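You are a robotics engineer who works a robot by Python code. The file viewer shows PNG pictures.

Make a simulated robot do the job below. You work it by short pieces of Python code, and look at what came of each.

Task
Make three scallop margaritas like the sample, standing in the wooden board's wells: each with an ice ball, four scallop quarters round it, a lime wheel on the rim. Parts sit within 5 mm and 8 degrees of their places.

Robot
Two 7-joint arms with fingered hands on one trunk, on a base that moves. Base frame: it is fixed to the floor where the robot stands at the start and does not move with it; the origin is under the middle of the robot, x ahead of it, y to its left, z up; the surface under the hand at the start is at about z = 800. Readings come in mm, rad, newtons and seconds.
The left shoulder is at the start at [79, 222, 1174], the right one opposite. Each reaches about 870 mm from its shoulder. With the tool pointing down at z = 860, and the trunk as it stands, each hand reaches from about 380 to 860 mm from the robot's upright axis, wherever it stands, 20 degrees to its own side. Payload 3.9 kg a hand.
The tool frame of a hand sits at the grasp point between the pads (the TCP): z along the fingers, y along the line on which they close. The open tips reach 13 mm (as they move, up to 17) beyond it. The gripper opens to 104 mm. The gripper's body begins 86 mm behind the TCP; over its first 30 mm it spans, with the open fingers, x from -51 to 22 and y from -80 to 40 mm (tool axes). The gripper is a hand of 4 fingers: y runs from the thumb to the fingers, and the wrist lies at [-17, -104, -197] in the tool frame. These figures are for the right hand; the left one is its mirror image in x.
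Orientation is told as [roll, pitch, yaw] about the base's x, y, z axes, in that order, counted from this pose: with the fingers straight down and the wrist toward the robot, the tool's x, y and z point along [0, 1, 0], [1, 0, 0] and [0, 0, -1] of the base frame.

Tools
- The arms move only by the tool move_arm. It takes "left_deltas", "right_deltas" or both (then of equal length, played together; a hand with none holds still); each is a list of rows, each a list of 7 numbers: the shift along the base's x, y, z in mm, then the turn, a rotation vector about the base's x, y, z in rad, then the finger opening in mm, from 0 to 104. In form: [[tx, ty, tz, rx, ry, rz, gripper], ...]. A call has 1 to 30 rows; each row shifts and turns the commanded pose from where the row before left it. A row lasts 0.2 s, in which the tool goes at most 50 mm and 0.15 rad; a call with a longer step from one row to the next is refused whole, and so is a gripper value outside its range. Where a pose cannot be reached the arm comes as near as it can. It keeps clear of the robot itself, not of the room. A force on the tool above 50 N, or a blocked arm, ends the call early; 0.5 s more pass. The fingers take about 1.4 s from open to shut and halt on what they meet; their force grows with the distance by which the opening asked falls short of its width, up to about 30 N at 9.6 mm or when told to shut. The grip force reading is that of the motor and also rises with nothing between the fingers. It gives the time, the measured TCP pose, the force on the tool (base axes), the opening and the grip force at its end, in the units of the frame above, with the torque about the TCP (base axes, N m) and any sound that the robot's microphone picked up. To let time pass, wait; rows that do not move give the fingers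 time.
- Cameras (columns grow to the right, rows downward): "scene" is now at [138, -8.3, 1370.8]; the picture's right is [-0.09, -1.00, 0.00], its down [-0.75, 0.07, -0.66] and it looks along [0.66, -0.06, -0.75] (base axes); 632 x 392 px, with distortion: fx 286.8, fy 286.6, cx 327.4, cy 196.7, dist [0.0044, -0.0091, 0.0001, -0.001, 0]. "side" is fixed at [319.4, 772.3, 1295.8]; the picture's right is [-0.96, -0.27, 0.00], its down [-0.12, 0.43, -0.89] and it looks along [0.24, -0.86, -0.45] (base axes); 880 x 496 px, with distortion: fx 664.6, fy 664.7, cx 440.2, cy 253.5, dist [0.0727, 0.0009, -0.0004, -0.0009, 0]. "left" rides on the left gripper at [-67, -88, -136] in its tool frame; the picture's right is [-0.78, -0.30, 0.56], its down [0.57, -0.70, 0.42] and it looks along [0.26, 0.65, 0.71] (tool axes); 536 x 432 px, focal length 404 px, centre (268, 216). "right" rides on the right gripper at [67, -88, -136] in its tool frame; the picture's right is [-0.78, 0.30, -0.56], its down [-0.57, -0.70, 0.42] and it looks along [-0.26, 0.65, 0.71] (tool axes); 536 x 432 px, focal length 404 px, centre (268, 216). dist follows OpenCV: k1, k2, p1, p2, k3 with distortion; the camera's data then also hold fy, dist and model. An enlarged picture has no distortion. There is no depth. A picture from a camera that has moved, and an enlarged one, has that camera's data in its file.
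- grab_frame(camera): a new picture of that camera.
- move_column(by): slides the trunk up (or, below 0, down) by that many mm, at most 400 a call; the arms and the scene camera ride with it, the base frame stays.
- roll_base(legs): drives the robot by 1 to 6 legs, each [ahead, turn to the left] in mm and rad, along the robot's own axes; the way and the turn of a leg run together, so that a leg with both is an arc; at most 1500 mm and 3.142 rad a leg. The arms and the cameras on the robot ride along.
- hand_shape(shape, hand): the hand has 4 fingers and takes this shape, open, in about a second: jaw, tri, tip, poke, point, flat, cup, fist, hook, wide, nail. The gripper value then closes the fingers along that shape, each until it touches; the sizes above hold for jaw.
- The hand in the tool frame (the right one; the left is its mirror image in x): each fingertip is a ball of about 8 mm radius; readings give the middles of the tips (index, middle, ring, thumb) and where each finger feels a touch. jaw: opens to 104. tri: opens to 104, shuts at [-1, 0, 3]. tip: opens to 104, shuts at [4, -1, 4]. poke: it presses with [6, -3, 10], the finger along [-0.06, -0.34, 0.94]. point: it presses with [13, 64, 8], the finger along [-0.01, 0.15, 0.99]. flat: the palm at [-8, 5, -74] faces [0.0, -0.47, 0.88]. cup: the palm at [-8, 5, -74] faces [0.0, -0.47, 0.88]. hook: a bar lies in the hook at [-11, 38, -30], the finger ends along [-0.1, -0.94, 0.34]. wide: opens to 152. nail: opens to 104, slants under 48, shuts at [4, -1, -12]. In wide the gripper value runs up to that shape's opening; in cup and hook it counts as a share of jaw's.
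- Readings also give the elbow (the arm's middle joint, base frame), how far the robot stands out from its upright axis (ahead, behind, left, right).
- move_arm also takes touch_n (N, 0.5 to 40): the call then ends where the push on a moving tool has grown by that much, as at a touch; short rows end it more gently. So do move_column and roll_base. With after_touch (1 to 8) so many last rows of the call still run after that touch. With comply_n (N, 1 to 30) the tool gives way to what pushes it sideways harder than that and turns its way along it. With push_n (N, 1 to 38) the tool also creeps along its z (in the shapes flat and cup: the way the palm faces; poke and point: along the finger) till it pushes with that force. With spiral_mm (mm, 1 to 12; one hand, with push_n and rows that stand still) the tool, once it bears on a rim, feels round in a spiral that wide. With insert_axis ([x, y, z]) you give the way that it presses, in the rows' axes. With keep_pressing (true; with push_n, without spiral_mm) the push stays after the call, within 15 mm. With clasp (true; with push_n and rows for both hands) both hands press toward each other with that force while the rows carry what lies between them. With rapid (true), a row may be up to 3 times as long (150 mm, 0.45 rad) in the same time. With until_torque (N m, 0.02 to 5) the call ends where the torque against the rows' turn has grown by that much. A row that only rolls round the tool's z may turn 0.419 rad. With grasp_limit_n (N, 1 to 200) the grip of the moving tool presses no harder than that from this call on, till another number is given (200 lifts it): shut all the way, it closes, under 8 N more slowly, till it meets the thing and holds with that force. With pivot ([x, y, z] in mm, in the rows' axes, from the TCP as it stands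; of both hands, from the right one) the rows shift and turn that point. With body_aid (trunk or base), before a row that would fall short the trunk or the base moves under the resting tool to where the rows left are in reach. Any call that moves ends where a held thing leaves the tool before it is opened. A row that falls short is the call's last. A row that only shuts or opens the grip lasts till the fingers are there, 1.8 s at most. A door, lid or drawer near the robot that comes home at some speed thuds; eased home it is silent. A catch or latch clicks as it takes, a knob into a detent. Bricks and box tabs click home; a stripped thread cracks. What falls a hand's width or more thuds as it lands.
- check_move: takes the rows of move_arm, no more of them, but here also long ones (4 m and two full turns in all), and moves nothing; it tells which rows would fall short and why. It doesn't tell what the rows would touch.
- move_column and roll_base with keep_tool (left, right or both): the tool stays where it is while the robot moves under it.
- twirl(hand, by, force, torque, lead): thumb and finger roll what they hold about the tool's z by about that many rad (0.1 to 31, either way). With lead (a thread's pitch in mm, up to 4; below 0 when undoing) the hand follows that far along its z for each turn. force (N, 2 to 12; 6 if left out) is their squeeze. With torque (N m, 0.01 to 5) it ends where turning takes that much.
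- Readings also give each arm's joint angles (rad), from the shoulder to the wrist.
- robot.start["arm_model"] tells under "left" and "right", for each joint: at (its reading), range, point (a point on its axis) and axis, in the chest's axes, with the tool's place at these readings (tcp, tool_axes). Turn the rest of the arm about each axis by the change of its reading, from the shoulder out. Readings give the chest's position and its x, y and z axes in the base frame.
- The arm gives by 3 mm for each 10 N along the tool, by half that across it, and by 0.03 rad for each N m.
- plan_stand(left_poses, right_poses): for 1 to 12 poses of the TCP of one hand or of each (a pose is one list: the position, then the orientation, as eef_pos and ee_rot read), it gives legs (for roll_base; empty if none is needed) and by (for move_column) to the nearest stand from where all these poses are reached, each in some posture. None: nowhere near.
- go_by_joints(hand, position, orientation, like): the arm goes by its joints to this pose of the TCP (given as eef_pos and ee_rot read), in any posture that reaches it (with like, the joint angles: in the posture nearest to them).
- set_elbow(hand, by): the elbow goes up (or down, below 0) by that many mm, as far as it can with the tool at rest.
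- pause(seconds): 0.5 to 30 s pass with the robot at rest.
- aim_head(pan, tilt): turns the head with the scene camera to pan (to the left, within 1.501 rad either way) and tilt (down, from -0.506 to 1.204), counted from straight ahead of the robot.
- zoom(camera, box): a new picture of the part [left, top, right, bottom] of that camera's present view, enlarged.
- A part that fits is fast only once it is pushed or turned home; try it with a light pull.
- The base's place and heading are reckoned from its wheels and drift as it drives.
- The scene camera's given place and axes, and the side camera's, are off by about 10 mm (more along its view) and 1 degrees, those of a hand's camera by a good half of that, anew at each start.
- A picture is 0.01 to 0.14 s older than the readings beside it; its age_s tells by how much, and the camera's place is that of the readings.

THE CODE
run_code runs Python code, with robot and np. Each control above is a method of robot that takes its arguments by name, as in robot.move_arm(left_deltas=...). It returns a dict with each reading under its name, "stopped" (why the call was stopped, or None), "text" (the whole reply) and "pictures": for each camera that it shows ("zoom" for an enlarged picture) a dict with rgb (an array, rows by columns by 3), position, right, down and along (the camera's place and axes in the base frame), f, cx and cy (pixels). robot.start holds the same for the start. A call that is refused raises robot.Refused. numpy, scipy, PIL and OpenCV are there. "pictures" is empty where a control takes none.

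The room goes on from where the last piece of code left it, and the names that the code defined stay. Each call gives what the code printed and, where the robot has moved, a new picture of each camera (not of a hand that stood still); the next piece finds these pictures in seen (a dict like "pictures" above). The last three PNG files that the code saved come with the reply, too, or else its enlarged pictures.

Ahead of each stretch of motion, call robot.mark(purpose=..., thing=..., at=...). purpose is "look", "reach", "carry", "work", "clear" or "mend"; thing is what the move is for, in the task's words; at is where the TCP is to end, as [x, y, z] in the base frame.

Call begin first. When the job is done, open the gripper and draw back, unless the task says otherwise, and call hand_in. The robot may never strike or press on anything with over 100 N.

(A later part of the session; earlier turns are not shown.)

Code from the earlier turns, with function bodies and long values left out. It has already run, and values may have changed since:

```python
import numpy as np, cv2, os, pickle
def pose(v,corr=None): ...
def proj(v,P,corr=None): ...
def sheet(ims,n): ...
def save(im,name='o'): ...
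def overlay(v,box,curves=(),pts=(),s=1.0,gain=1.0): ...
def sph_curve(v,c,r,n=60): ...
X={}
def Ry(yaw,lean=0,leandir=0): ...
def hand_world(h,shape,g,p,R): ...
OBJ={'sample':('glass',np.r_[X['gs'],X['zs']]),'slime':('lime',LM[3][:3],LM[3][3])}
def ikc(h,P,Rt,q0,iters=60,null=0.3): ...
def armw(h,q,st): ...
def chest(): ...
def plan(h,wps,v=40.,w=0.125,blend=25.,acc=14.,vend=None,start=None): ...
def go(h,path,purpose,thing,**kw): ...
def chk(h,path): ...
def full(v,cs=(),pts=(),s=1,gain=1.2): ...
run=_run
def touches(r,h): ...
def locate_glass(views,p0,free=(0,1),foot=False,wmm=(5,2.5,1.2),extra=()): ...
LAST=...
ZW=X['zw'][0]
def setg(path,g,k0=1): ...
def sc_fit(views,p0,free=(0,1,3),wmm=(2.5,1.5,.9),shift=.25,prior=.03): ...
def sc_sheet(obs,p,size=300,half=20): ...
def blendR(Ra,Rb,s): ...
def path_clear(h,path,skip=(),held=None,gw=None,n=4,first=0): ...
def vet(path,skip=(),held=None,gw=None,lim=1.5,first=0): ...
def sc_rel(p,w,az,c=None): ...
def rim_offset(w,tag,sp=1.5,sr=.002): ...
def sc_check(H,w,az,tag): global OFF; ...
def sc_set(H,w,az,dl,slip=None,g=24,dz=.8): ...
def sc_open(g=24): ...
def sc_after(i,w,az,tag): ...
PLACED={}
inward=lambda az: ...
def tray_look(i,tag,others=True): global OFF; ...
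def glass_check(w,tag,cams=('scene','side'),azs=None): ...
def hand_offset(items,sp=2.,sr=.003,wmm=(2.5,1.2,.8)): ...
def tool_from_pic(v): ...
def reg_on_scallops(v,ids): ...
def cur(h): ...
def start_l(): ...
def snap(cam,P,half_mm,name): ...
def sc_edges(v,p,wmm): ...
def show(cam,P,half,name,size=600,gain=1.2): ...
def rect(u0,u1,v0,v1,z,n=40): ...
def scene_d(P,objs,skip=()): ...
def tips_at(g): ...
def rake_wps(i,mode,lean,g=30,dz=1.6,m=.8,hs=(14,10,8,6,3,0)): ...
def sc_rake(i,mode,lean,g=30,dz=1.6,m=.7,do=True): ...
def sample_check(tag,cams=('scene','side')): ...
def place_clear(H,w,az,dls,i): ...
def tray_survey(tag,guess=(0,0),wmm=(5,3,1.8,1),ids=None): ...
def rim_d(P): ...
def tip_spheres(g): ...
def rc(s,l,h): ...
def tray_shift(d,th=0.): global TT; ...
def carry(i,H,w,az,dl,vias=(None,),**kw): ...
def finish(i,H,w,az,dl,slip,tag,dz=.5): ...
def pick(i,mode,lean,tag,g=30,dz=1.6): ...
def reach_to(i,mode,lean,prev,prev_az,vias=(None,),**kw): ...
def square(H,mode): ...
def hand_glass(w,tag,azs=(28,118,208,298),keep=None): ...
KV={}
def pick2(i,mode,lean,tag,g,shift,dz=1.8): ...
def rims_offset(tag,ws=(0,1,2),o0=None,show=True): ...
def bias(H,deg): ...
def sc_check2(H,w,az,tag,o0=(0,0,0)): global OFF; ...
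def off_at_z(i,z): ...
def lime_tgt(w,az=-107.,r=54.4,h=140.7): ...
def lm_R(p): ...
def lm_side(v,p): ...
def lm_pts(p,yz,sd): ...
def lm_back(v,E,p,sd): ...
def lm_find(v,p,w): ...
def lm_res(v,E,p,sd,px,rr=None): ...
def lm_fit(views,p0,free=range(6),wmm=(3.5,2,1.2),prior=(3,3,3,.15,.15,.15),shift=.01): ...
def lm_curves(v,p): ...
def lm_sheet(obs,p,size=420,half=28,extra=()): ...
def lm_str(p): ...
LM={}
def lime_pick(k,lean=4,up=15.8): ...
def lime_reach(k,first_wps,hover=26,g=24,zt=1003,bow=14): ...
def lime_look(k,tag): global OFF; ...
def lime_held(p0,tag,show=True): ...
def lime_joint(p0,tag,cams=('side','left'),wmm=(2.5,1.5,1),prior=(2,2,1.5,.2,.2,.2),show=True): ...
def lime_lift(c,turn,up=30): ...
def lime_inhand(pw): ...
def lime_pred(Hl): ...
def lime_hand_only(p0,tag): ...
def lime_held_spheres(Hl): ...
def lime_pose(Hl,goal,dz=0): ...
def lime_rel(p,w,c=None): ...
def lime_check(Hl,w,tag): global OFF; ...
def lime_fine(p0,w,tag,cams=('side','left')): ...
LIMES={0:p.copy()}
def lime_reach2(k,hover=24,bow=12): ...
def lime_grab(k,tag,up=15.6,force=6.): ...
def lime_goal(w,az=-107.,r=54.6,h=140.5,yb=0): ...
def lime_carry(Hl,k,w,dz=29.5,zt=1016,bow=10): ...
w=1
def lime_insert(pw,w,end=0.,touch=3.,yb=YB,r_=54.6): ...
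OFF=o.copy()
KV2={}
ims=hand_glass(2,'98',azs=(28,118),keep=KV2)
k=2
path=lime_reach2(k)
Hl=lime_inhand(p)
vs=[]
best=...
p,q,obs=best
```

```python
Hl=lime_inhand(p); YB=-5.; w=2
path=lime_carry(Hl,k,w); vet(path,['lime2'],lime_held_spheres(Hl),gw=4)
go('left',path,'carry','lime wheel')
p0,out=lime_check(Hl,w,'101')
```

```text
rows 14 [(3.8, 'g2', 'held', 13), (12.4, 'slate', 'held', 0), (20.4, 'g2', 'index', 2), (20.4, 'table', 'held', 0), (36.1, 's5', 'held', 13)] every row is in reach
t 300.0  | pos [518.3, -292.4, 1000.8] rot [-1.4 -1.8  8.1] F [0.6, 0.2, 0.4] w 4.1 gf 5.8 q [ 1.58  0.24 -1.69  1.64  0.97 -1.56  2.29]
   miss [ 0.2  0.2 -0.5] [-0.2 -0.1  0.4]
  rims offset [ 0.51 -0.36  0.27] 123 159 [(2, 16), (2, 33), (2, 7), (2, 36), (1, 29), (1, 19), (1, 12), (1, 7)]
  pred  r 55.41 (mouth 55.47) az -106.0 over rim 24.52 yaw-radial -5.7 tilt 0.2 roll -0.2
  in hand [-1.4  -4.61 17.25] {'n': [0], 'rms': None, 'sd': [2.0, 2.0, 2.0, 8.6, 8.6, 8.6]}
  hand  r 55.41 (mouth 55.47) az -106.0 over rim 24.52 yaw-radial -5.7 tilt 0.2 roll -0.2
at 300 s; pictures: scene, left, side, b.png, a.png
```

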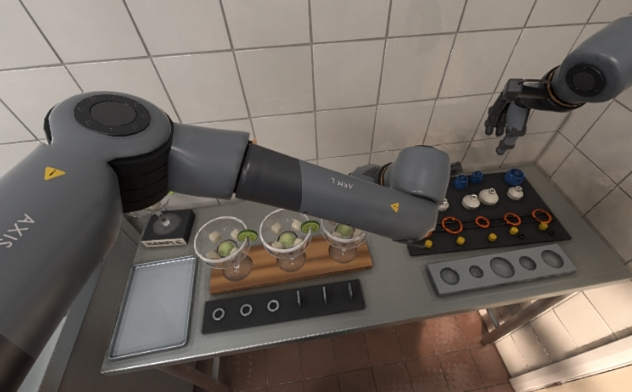

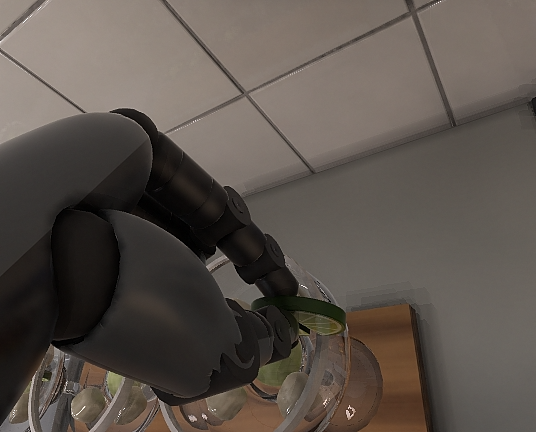

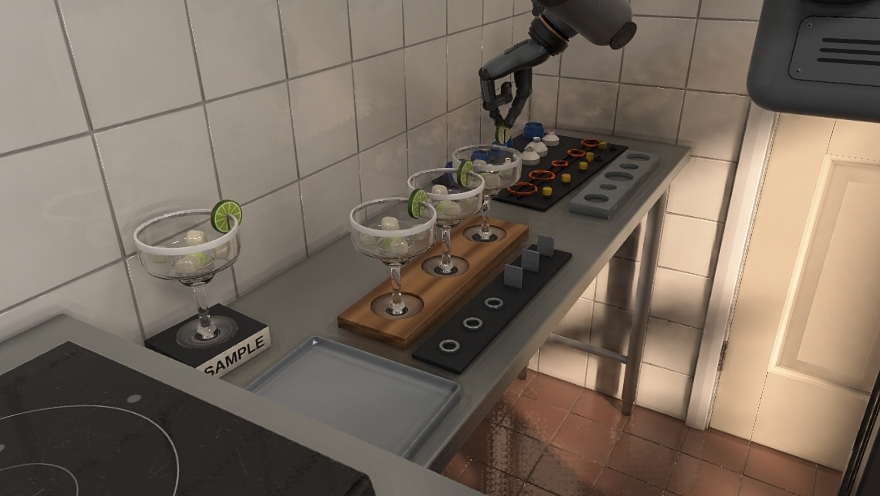

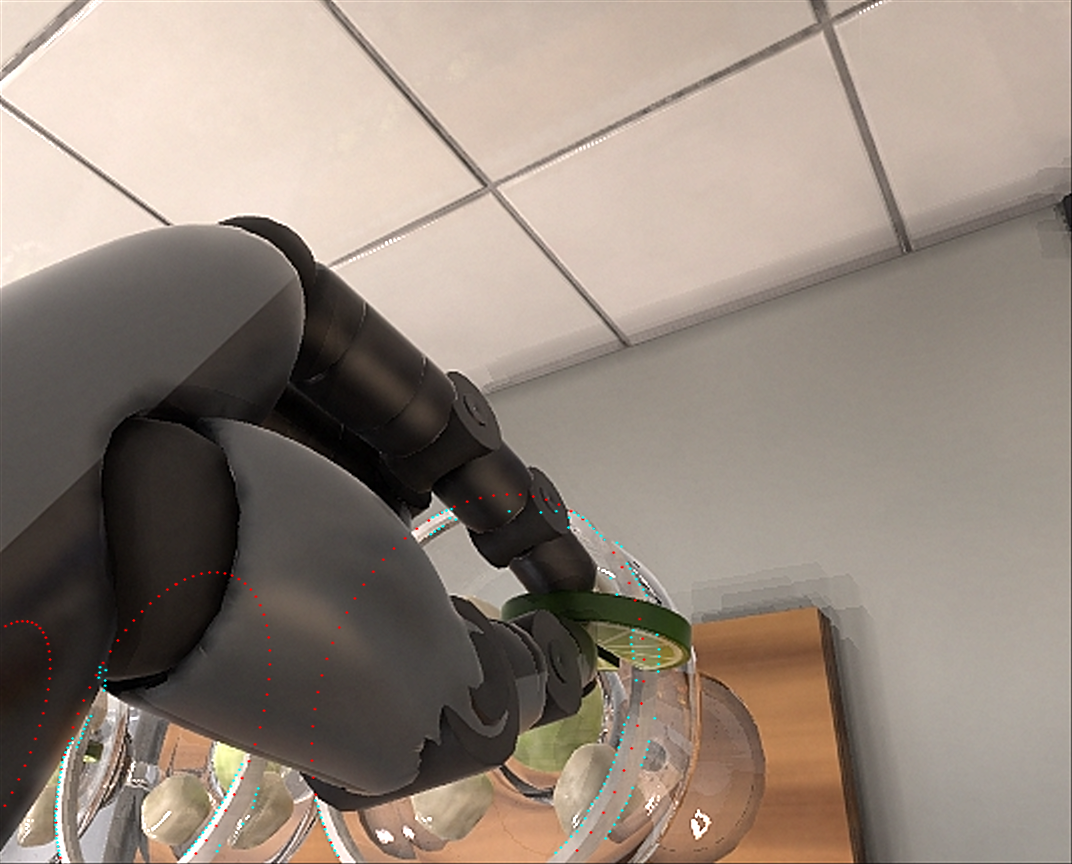

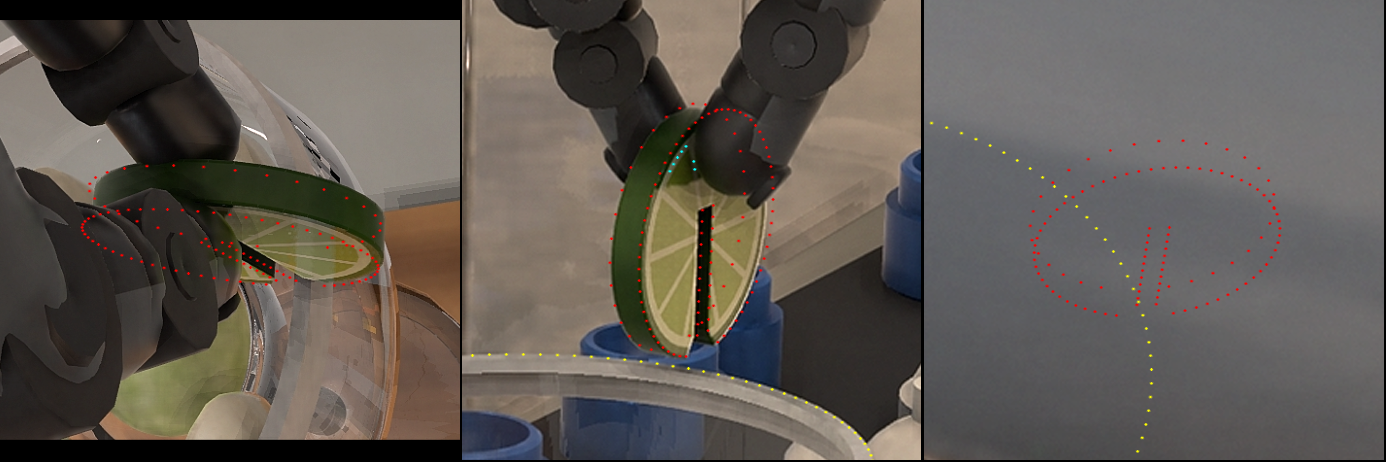

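```python
src=open('lib13.py').read().replace('pr[i-k,0]*1.02','pr[i-k,0]*.93').replace('pr[i+k,0]*1.02','pr[i+k,0]*.93')
open('lib13.py','w').write(src); exec(src)
p0=lime_pred(Hl); p0[3]+=np.radians(3)
p,q=lime_fine(p0,w,'101f',cams=('side','left'))
p,q=lime_fine(p,w,'101f',cams=('side','left'))
```

```text
rim in side [-0.    0.   -0.03] 167 170
   r 55.85 (mouth 55.58) az -105.2 over rim 24.01 yaw-radial -4.5 tilt -0.7 roll 0.8 {'n': [28, 22], 'rms': 0.046, 'sd': [0.1, 0.2, 0.2, 0.3, 0.2, 0.4]}
  rim in side [-0.01  0.   -0.03] 165 172
   r 55.85 (mouth 55.55) az -105.2 over rim 24.01 yaw-radial -4.5 tilt -0.7 roll 0.8 {'n': [30, 19], 'rms': 0.051, 'sd': [0.1, 0.2, 0.2, 0.4, 0.3, 0.5]}
at 300 s; pictures: a.png
```

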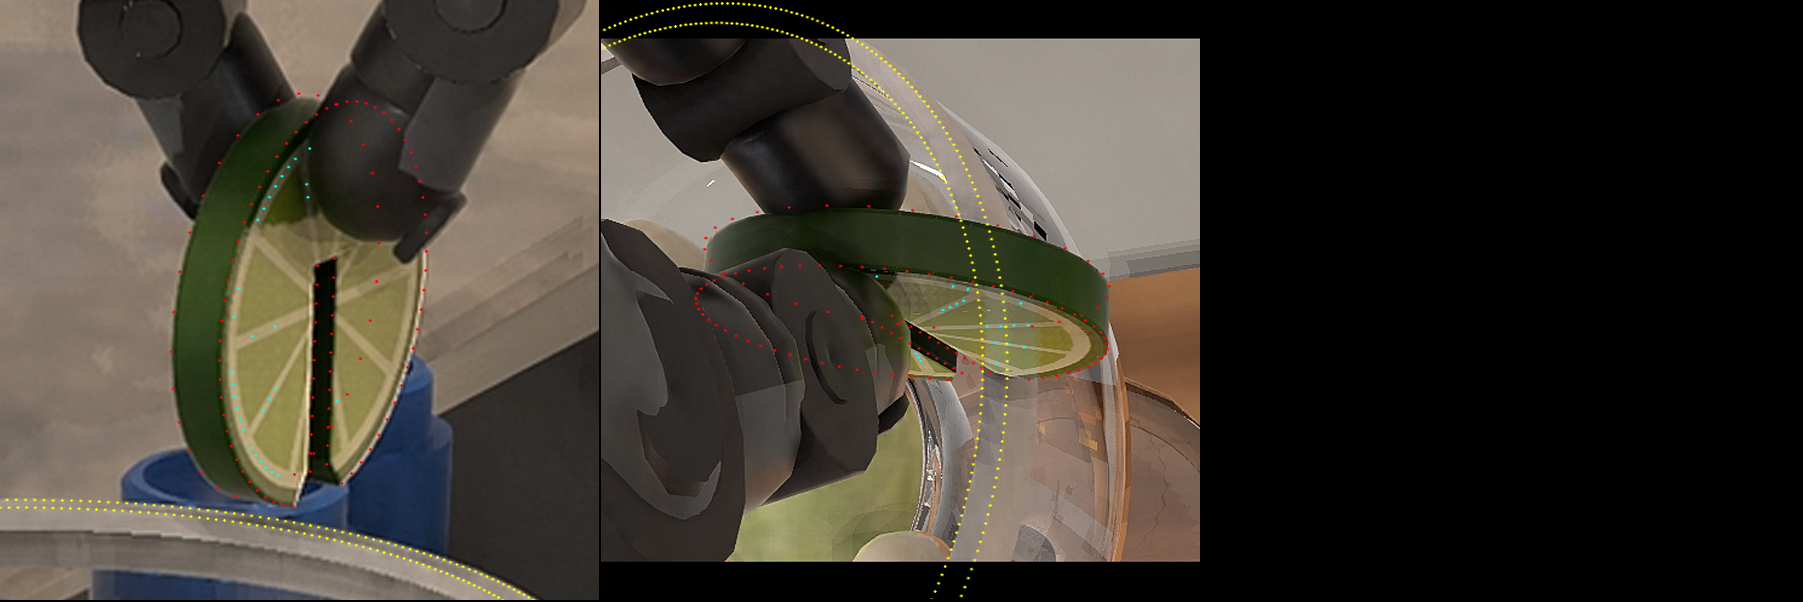

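```python
Hl,r=lime_insert(p,w,end=.3,yb=-4.5)
p0=lime_pred(Hl); print('pred',lime_rel(p0,w))
o,im=rims_offset('102r',(2,1),OFF); OFF=o.copy()
p,q=lime_fine(p0,w,'102',cams=('side','left'))
```

```text
step [ -1.38   1.92 -28.54]
t 302.2  | pos [515.2, -289.7, 971.7] rot [-2.5 -2.3  6.3] F [0.2, 0.2, 0.6] w 4.1 gf 6.1 q [ 1.55  0.23 -1.75  1.64  0.91 -1.5   2.32]
   tips [[-7.7, 4.8, 4.2], [10.7, -1.8, -58.0], [30.0, -5.1, -64.5], [-0.1, -11.4, 1.4]] ['left_touch: [[-5.0, -0.2, 2.9], -, -, [-3.1, -4.7, 2.5]]']
pred r 54.23 (mouth 54.20) az -107.2 over rim -5.01 yaw-radial -4.4 tilt 0.2 roll 0.1
  rims offset [ 0.02 -0.9   1.19] 71 89 [(2, 17), (2, 26), (2, 6), (2, 21), (1, 19)]
  rim in side [ 0.03  0.   -0.04] 150 156
   r 54.54 (mouth 54.58) az -107.5 over rim -3.17 yaw-radial -2.4 tilt 1.6 roll -0.0 {'n': [23, 1], 'rms': 0.071, 'sd': [0.2, 0.6, 0.3, 0.5, 0.7, 1.1]}
at 302 s; pictures: scene, left, side, a.png
```

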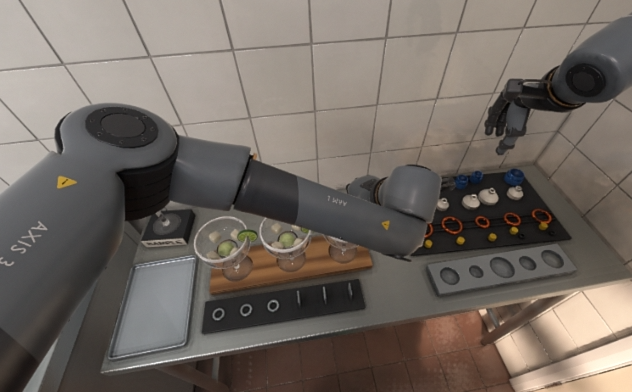

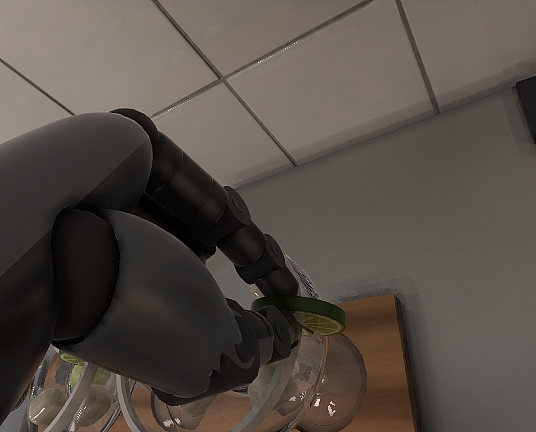

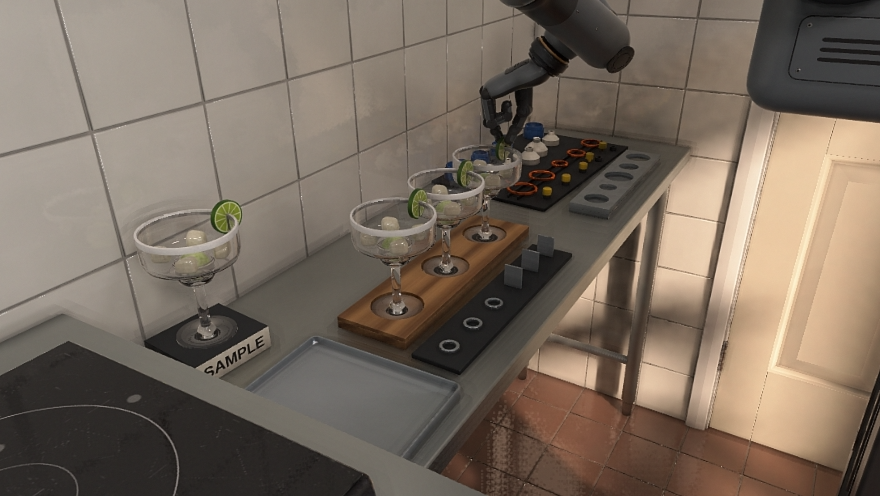

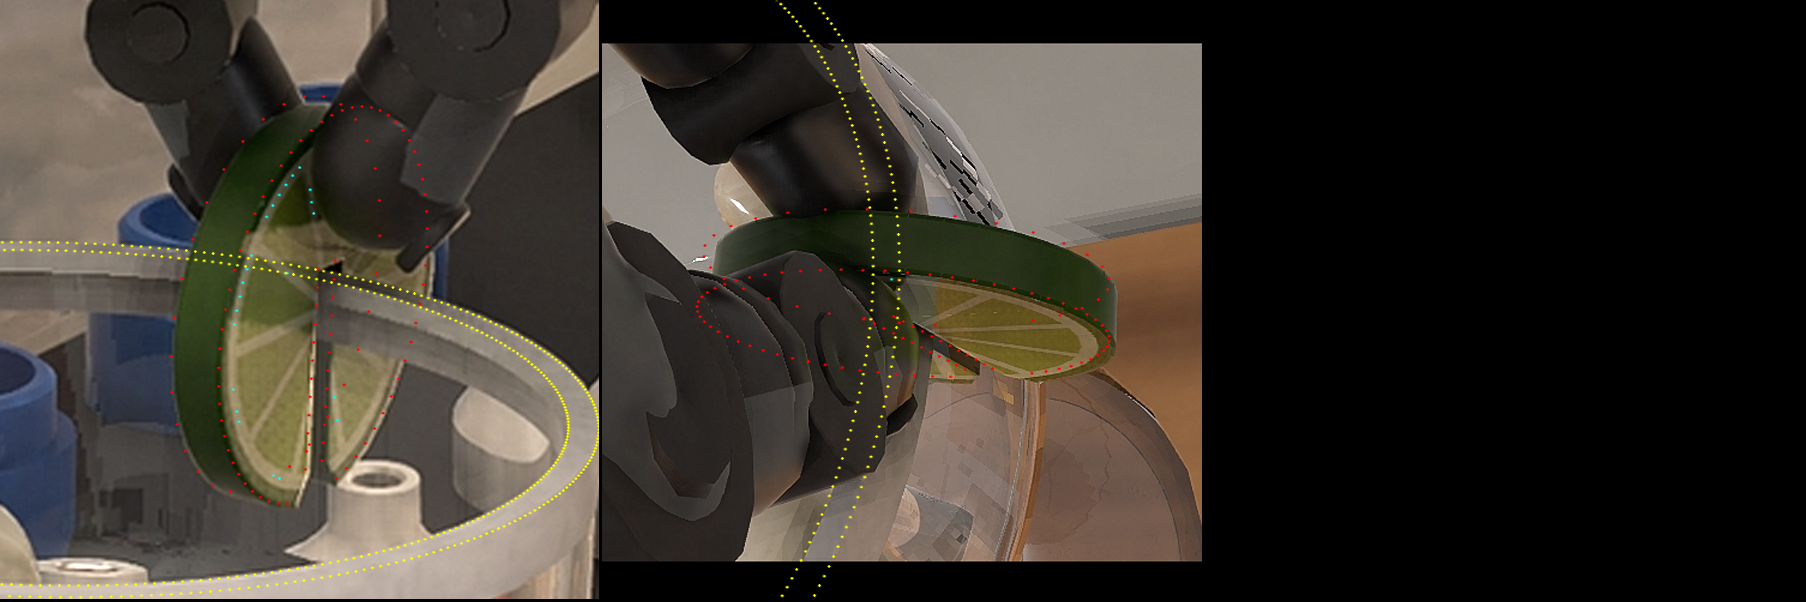

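```python
robot.mark(purpose='carry',thing='lime wheel',at=[float(x) for x in cur('left')[0]+[0,0,-1.1]])
r=run('left',[[0,0,-1.1,0,0,0,0]]); assert np.abs(LAST['left_force']).max()<4
robot.mark(purpose='clear',thing='lime wheel',at=[float(x) for x in cur('left')[0]+[0,0,35]])
r=run('left',[[0,0,0,0,0,0,24]]); touches(r,'left')
o,im=rims_offset('103r',(2,1),OFF); OFF=o.copy()
p,q=lime_fine(lime_goal(2),w,'103',cams=('side','left'))
```

```text
t 302.7  | pos [516.4, -290.9, 971.4] rot [-2.5 -2.3  6.3] F [-0.3, 0.3, 0.2] w 4.1 gf 6.4 q [ 1.55  0.23 -1.75  1.64  0.9  -1.5   2.32]
t 304.2  | pos [516.6, -290.8, 971.3] rot [-2.5 -2.3  6.3] F [0.5, 1.0, 0.1] w 26.6 gf 0.0 q [ 1.55  0.23 -1.75  1.64  0.9  -1.5   2.32]
   tips [[-8.2, 19.1, 3.5], [10.6, -2.6, -46.1], [30.0, -7.2, -55.0], [0.6, -21.4, 2.0]] []
  rims offset [0.46 0.28 0.48] 46 62 [(2, 16), (2, 17), (2, 12), (1, 17)]
  rim in side [ 0.04  0.   -0.05] 145 150
   r 54.60 (mouth 55.15) az -107.7 over rim -4.86 yaw-radial -1.9 tilt -0.2 roll -1.7 {'n': [8, 27], 'rms': 0.052, 'sd': [0.2, 0.4, 0.2, 0.5, 0.6, 1.3]}
at 304 s; pictures: scene, left, side, a.png
```

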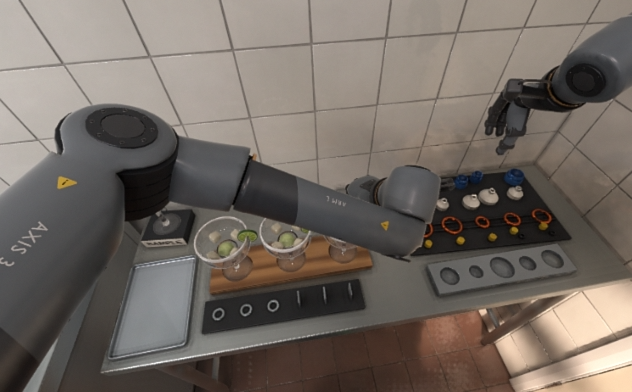

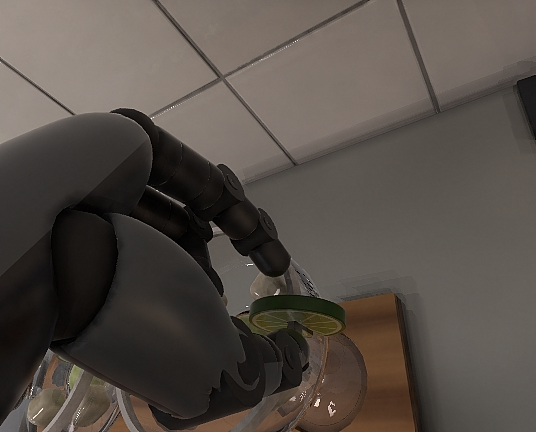

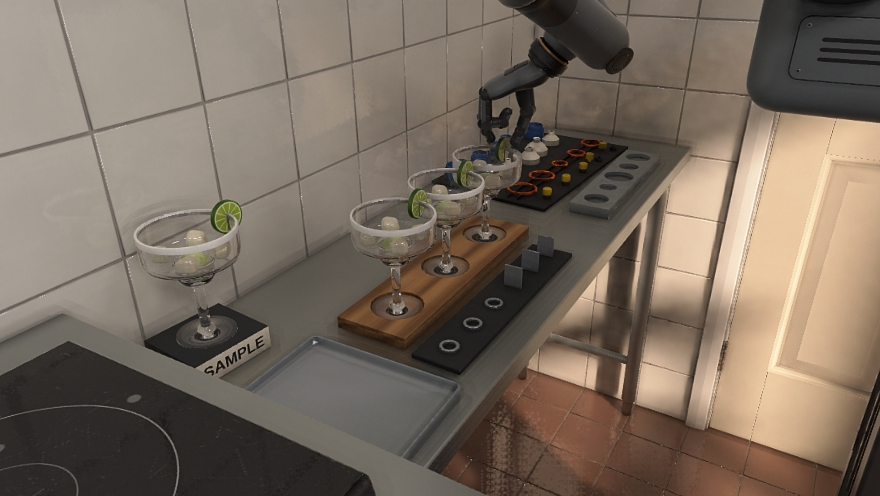

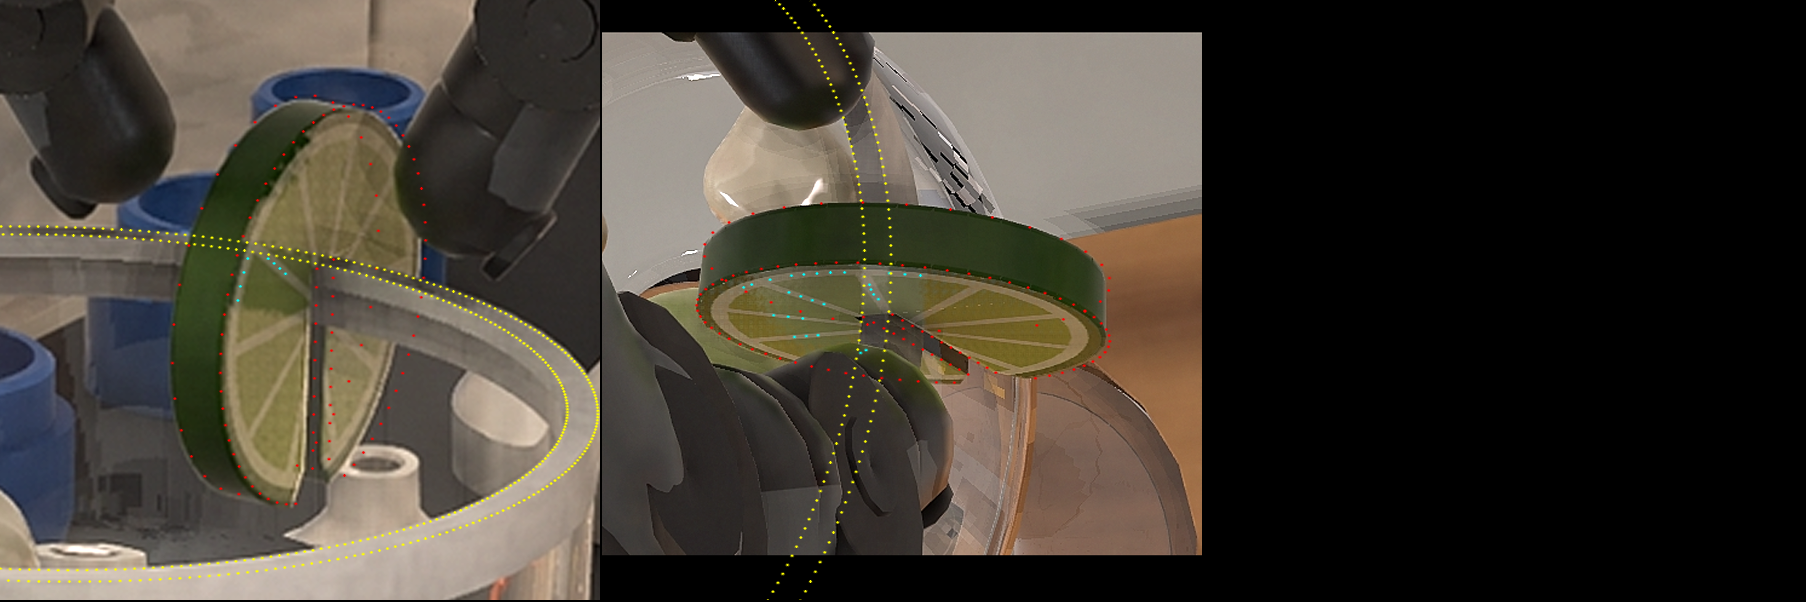

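```python
LIMES[2]=p.copy(); OBJ['lime2']=('lime',p[:3].copy(),p[3])
st=chest()
def park_path(P,yaw):
    p,R=start_l(); Rp=Ry(yaw); P=np.array(P,float)
    wps=[(p+[0,0,30],R,None),(p+[0,8,75],R,None),(p+(P-p)*[.5,.45,.85],blendR(R,Rp,.5),None),(P,Rp,None)]
    return setg(plan('left',wps,v=47,w=.14,acc=11,blend=30,vend=12,start=(p,R)),60,4)
for P,yaw in [((600,200,1150),-10),((620,240,1180),-10),((560,230,1120),-10),((640,220,1120),-15)]:
    path=park_path(P,yaw); q=np.array(LAST['left_joint angles'])
    for b in path[1:]: q,e,m=ikc('left',(b[0]-st[0])@st[1],st[1].T@b[1],q,14,0.03)
    parts=hand_world('left','tip',60,*path[-1][:2]); parts.update(armw('left',q,st)); S=np.vstack(list(parts.values())); res={}
    for cam in ('scene','side'):
        t=np.array(seen[cam]['position'],float); dm=9e9
        for w_ in range(3):
            g=np.r_[X['g%db'%w_],ZW+130]; u=(g-t)/np.linalg.norm(g-t); s=np.clip((S[:,:3]-t)@u,0,None); dm=min(dm,(np.linalg.norm(S[:,:3]-t-s[:,None]*u,axis=1)-S[:,3]-60*s/np.linalg.norm(g-t)).min())
        res[cam]=round(dm)
    print(P,res,q.round(2),len(path),chk('left',path).split('\n')[0][:150],path_clear('left',path,first=1,gw=23,n=2))
```

```text
(600, 200, 1150) {'scene': 148, 'side': 66} [ 1.47  2.22 -1.6   2.49  1.19 -0.86  0.98] 18 every row is in reach [(6.3, 'lime2', 'thumb', 1), (13.6, 'g2', 'thumb', 1)]
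(620, 240, 1180) {'scene': 148, 'side': 95} [ 1.5   2.25 -1.54  2.43  1.39 -0.88  0.77] 19 every row is in reach [(6.3, 'lime2', 'thumb', 1), (13.7, 'g2', 'thumb', 1)]
(560, 230, 1120) {'scene': 148, 'side': 20} [ 1.48  2.44 -1.78  2.49  1.09 -0.77  0.89] 18 left hand would fall short: row 14, 15, 16, 17 (row 14: the arm would meet the robot's body; short by 40.0 mm and 0.017 rad; another posture of the ar [(6.4, 'lime2', 'thumb', 1), (13.9, 'g2', 'thumb', 1)]
(640, 220, 1120) {'scene': 149, 'side': 62} [ 1.41  2.12 -1.65  2.37  1.2  -0.71  0.83] 18 every row is in reach [(6.4, 'lime2', 'thumb', 1), (14.0, 'g2', 'thumb', 1)]
at 304 s; pictures: scene, side
```

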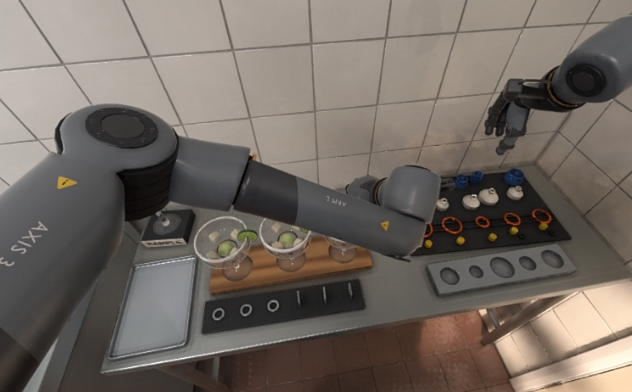

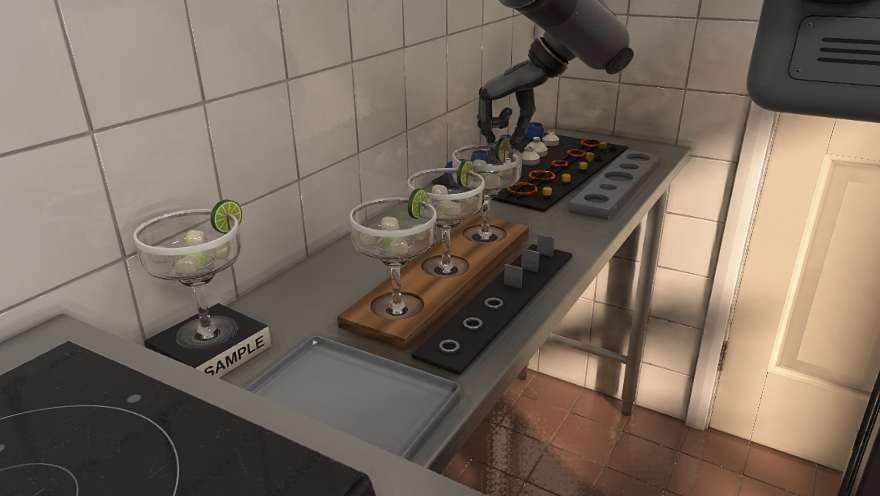

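```python
path=park_path((640,170,1110),-15); vet(path,[],first=1,gw=23)
go('left',path,'clear','lime wheel'); print(LAST['left_elbow'])
ims=[]
for w_ in range(3):
    ims+=glass_check(w_,'104')
    p,q=lime_fine(LIMES[w_],w_,'104l%d'%w_,cams=('side','scene')); LIMES[w_]=p
ims_s=sample_check('104')
save(sheet([ims[0],ims[2],ims[4]],3),'a')
v=snap('side',np.r_[X['g1b'],ZW+85],150,'si104w'); save(full(v,s=1.8,gain=1.3),'b')
v=snap('scene',np.r_[X['g1b'],ZW+70],230,'sc104w'); save(full(v,s=2.4,gain=1.2),'c')
```

```text
rows 16 [(6.4, 'lime2', 'thumb', 1), (13.9, 'g2', 'thumb', 1), (39.8, 's5', 'index', 1), (42.5, 's11', 'thumb', 1), (60.6, 'ball2', 'index', 1)] every row is in reach
t 307.8  | pos [639.8, 169.2, 1109.1] rot [ -0.2   0.1 -15. ] F [0.7, 0.2, 0.6] w 57.6 gf 0.0 q [ 1.47  1.99 -1.72  2.4   1.04 -0.77  1.04]
   miss [-0.   0.2 -0.2] [-0.2  0.2 -0. ]
[288.5, 439.3, 1397.7]
  glass 0 shift [ 0.01 -0.02] 358 368
   az 298 radial 32.4 tangential 0.1 h 114.5 heading err -2.9 (69, [70])
   az 208 radial 33.4 tangential 0.2 h 114.5 heading err 0.6 (68, [79])
   az 28 radial 34.4 tangential 0.2 h 114.5 heading err -0.7 (94, [100])
   az 118 radial 34.6 tangential 0.7 h 114.5 heading err -1.1 (70, [82])
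  rim in side [-0.08  0.   -0.06] 179 183
  rim in scene [ 0.09 -0.09  0.  ] 179 182
   r 54.91 (mouth 54.88) az -107.5 over rim -4.92 yaw-radial 3.8 tilt 0.0 roll 0.1 {'n': [84, 94], 'rms': 0.07, 'sd': [0.1, 0.1, 0.2, 0.1, 0.1, 0.2]}
  glass 1 shift [ 0.11 -0.07] 346 357
   az 28 radial 32.2 tangential -0.1 h 114.5 heading err 1.1 (90, [100])
   az 118 radial 32.2 tangential 1.1 h 114.5 heading err 1.7 (71, [80])
   az 208 radial 34.0 tangential -0.1 h 114.5 heading err 4.2 (61, [87])
   az 298 radial 35.4 tangential 0.7 h 114.5 heading err 6.2 (82, [89])
  rim in side [-0.05  0.   -0.05] 164 168
  rim in scene [ 0.08 -0.1   0.  ] 184 187
   r 54.53 (mouth 54.52) az -107.4 over rim -5.01 yaw-radial 3.0 tilt 0.1 roll 0.0 {'n': [85, 97], 'rms': 0.079, 'sd': [0.1, 0.2, 0.2, 0.1, 0.1, 0.2]}
  glass 2 shift [ 0.04 -0.18] 317 328
   az 28 radial 34.0 tangential 0.5 h 114.5 heading err 6.4 (82, [100])
   az 118 radial 33.9 tangential -0.7 h 114.5 heading err 3.2 (53, [76])
   az 208 radial 34.5 tangential 1.0 h 114.5 heading err 2.1 (55, [76])
   az 298 radial 34.8 tangential 1.0 h 114.5 heading err 0.1 (98, [100])
  rim in side [ 0.    0.   -0.04] 149 156
  rim in scene [ 0.07 -0.23  0.  ] 173 176
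   r 54.22 (mouth 54.23) az -107.4 over rim -4.94 yaw-radial -1.6 tilt 0.1 roll -0.0 {'n': [81, 97], 'rms': 0.076, 'sd': [0.1, 0.2, 0.2, 0.1, 0.1, 0.2]}
  sample shift [0.26 0.22] 341 348
at 308 s; pictures: scene, left, side, a.png, b.png, c.png
```

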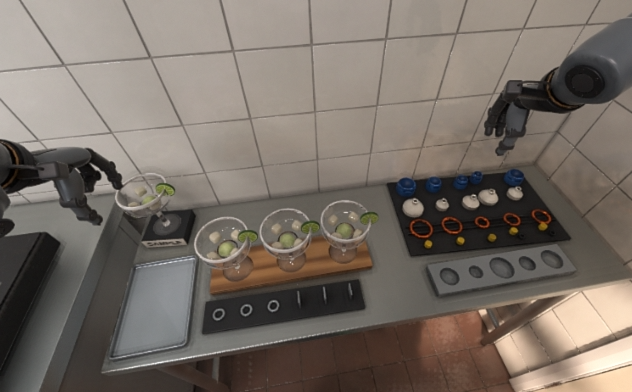

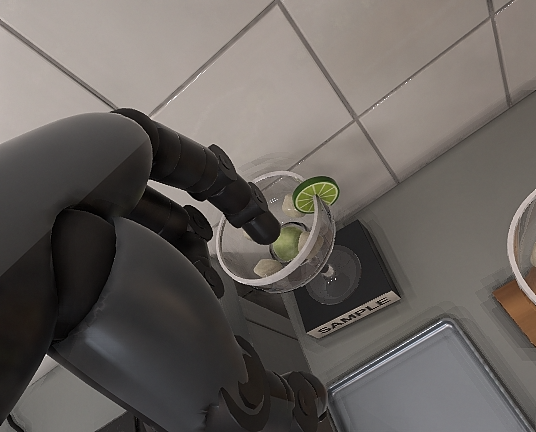

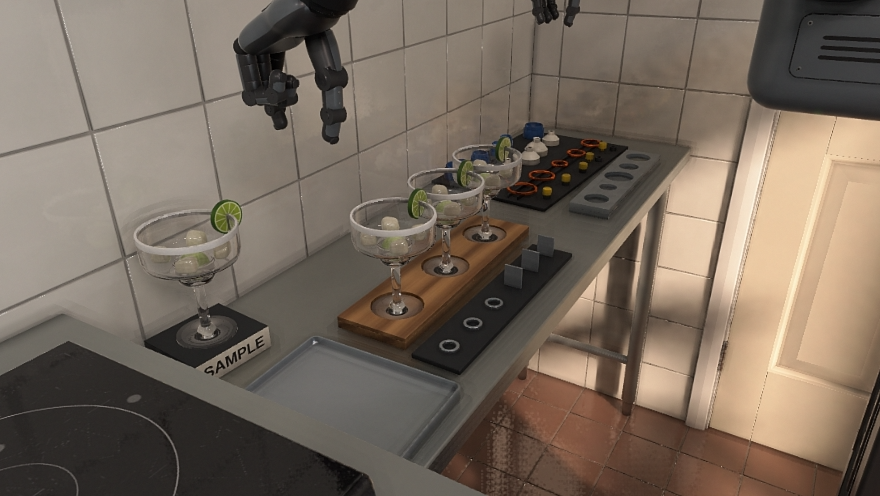

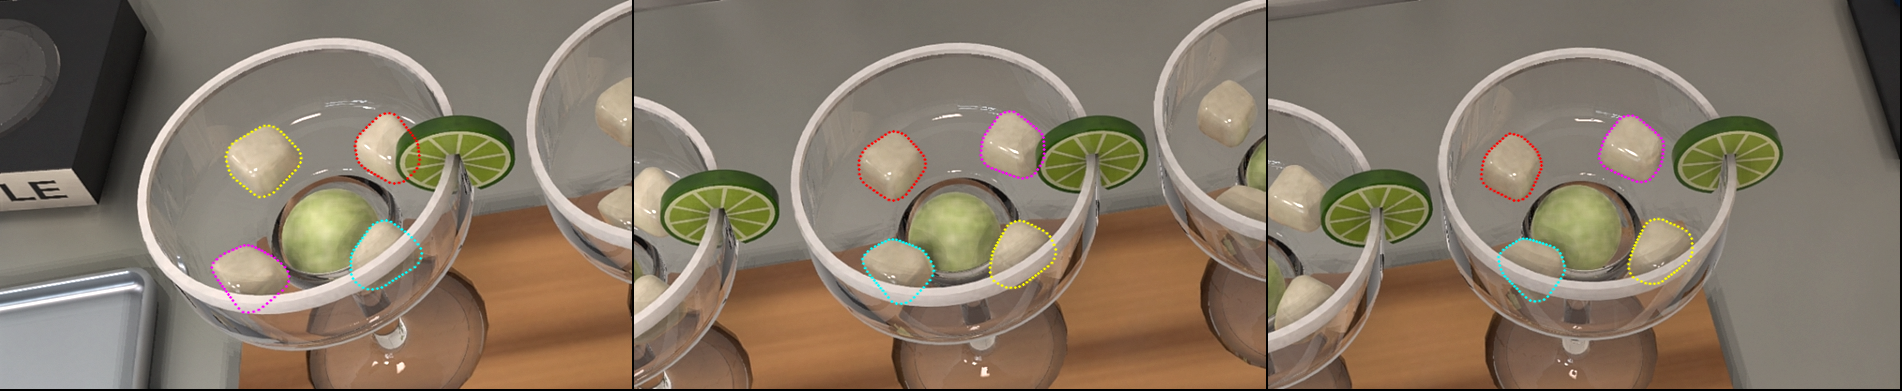

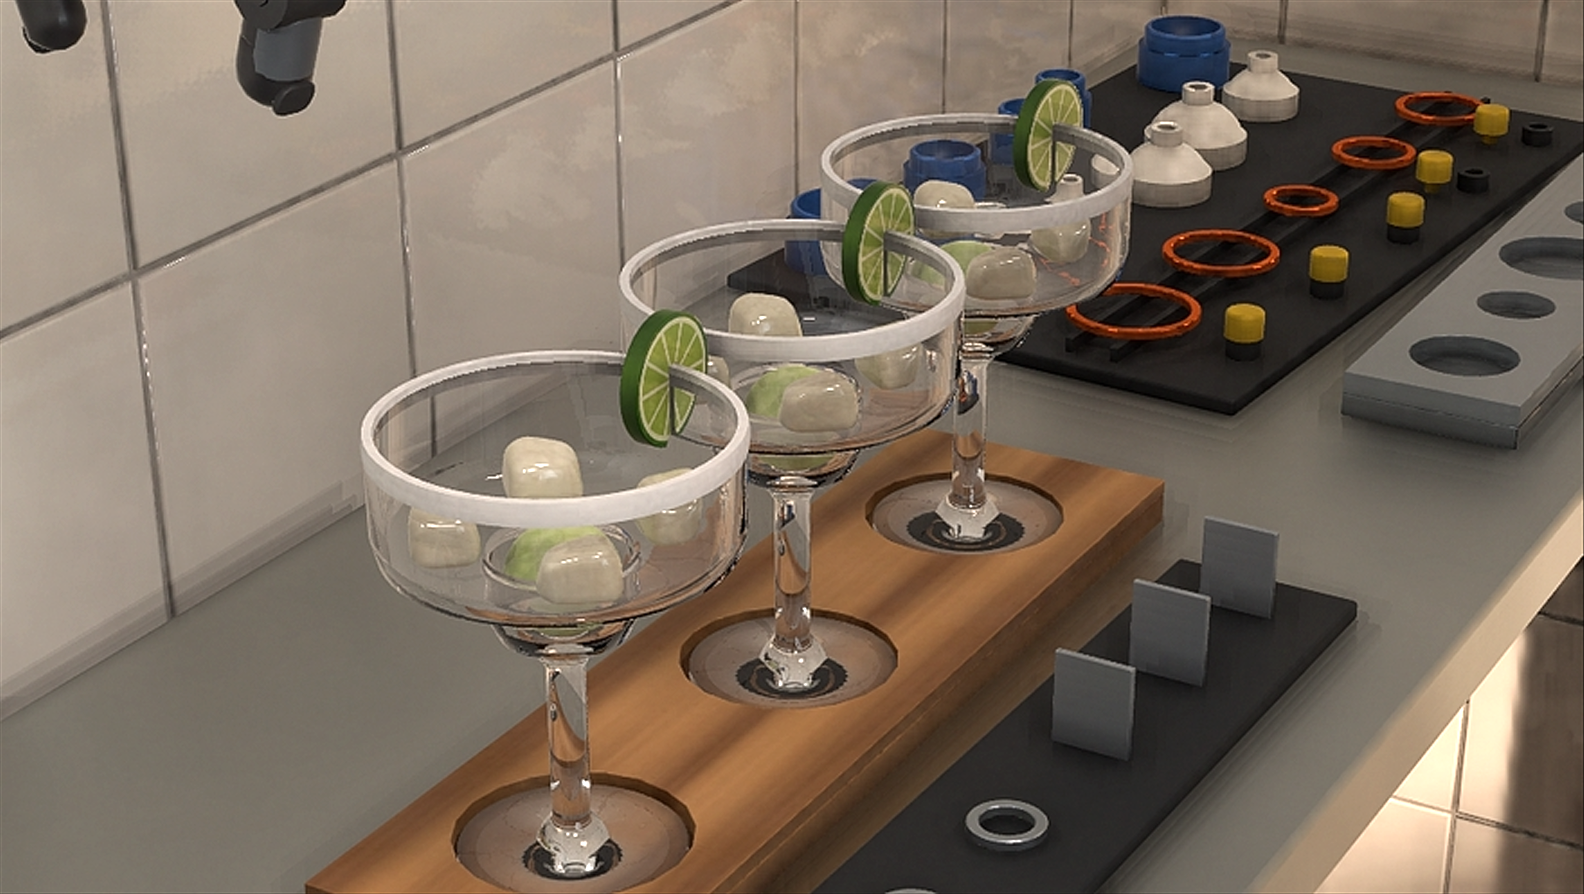

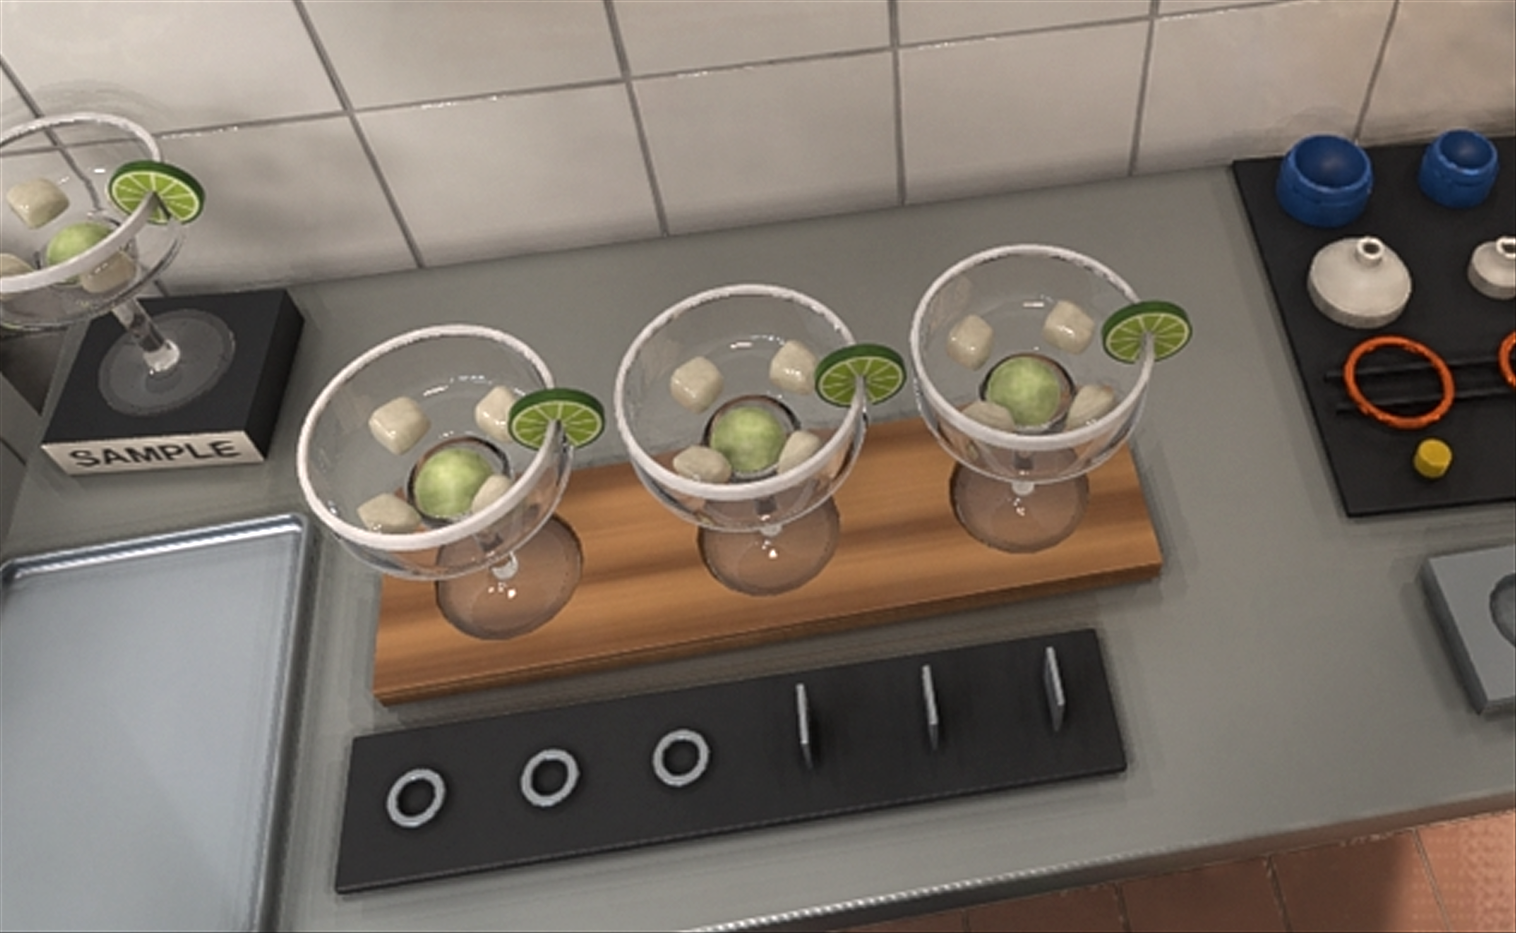

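```python
def joint(w,az,kvs,tag):
    p0=PLACED[(w,az)].copy(); vs=[]
    for kv in kvs:
        if (w,az) in kv:
            v,o=kv[(w,az)]; v=dict(v); v['position']=np.array(v['position'])+o; vs.append(v)
    vs.append(snap('scene',p0[:3],22,'sc'+tag))
    p,q,obs=sc_fit(vs,p0,shift=.4,wmm=(2,1.2,.8),prior=.02); print(w,az,sc_rel(p,w,az),q)
    p6,q6,obs=sc_fit(vs,np.r_[p,0,0],free=range(6),shift=.4,wmm=(1.5,1,.8),prior=.02); print('    free:',sc_rel(p6,w,az),np.degrees(p6[4:]).round(1),q6)
    return sc_sheet(obs,p6,330,17)
ims=joint(2,28,[KV,KV2],'105a')+joint(2,118,[KV,KV2],'105b')+joint(1,298,[KV],'105c')+joint(1,208,[KV],'105d')
save(sheet(ims,6),'a')
for w_ in range(3):
    vs=[snap(c,np.r_[X['g%db'%w_],ZW+80],95,c[:2]+'105g%d'%w_) for c in ('scene','side')]
    pg,n,m=locate_glass(vs,np.r_[X['g%db'%w_],ZW+145.3,0,0],free=range(5),wmm=(2,1.2,.8)); print('glass',w_,'off well centre',(pg[:2]-X['w%d'%w_]).round(1),'rim z',(pg[2]-ZW).round(1),'tilt',np.degrees(pg[3:]).round(1),n,m)
ims=[]
for c in [np.r_[X['gs'],X['zs'][0]]]+[np.r_[X['g%db'%w_],ZW] for w_ in range(3)]:
    P=c+[0,0,104]; v=snap('side',P,40,'si105b'); cc=proj(v,P); h=45*v['f']/np.linalg.norm(P-pose(v)[0])
    ims.append(overlay(v,(cc[0]-h,cc[1]-h,cc[0]+h,cc[1]+h),[sph_curve(v,c+[0,0,102],17.5,40)],s=220/h,gain=1.3))
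save(sheet(ims,4),'b')
```

```text
2 28 radial 33.9 tangential 0.4 h 114.5 heading err 3.9 (229, [75, 86, 100])
    free: radial 34.1 tangential 0.1 h 113.5 heading err 3.9 [0.4 0.8] (235, [78, 87, 100])
2 118 radial 34.0 tangential -0.7 h 114.5 heading err 1.3 (199, [77, 90, 79])
    free: radial 34.1 tangential -0.7 h 114.6 heading err 4.7 [ 5.9 -5.5] (211, [76, 98, 80])
1 298 radial 35.1 tangential 0.7 h 114.5 heading err 6.1 (181, [100, 89])
    free: radial 35.0 tangential 0.7 h 114.7 heading err 6.1 [0.1 0. ] (181, [100, 88])
1 208 radial 34.2 tangential -0.3 h 114.5 heading err 4.2 (156, [100, 85])
    free: radial 34.1 tangential -0.0 h 114.1 heading err 4.1 [-1.7  0.7] (164, [100, 85])
glass 0 off well centre [0.4 1.3] rim z 145.3 tilt [-0.   0.1] 356 363
glass 1 off well centre [-0.7 -1.1] rim z 145.2 tilt [-0.1  0.1] 342 353
glass 2 off well centre [-0.4 -1.7] rim z 145.2 tilt [-0.1  0.1] 316 329
at 308 s; pictures: a.png, b.png
```

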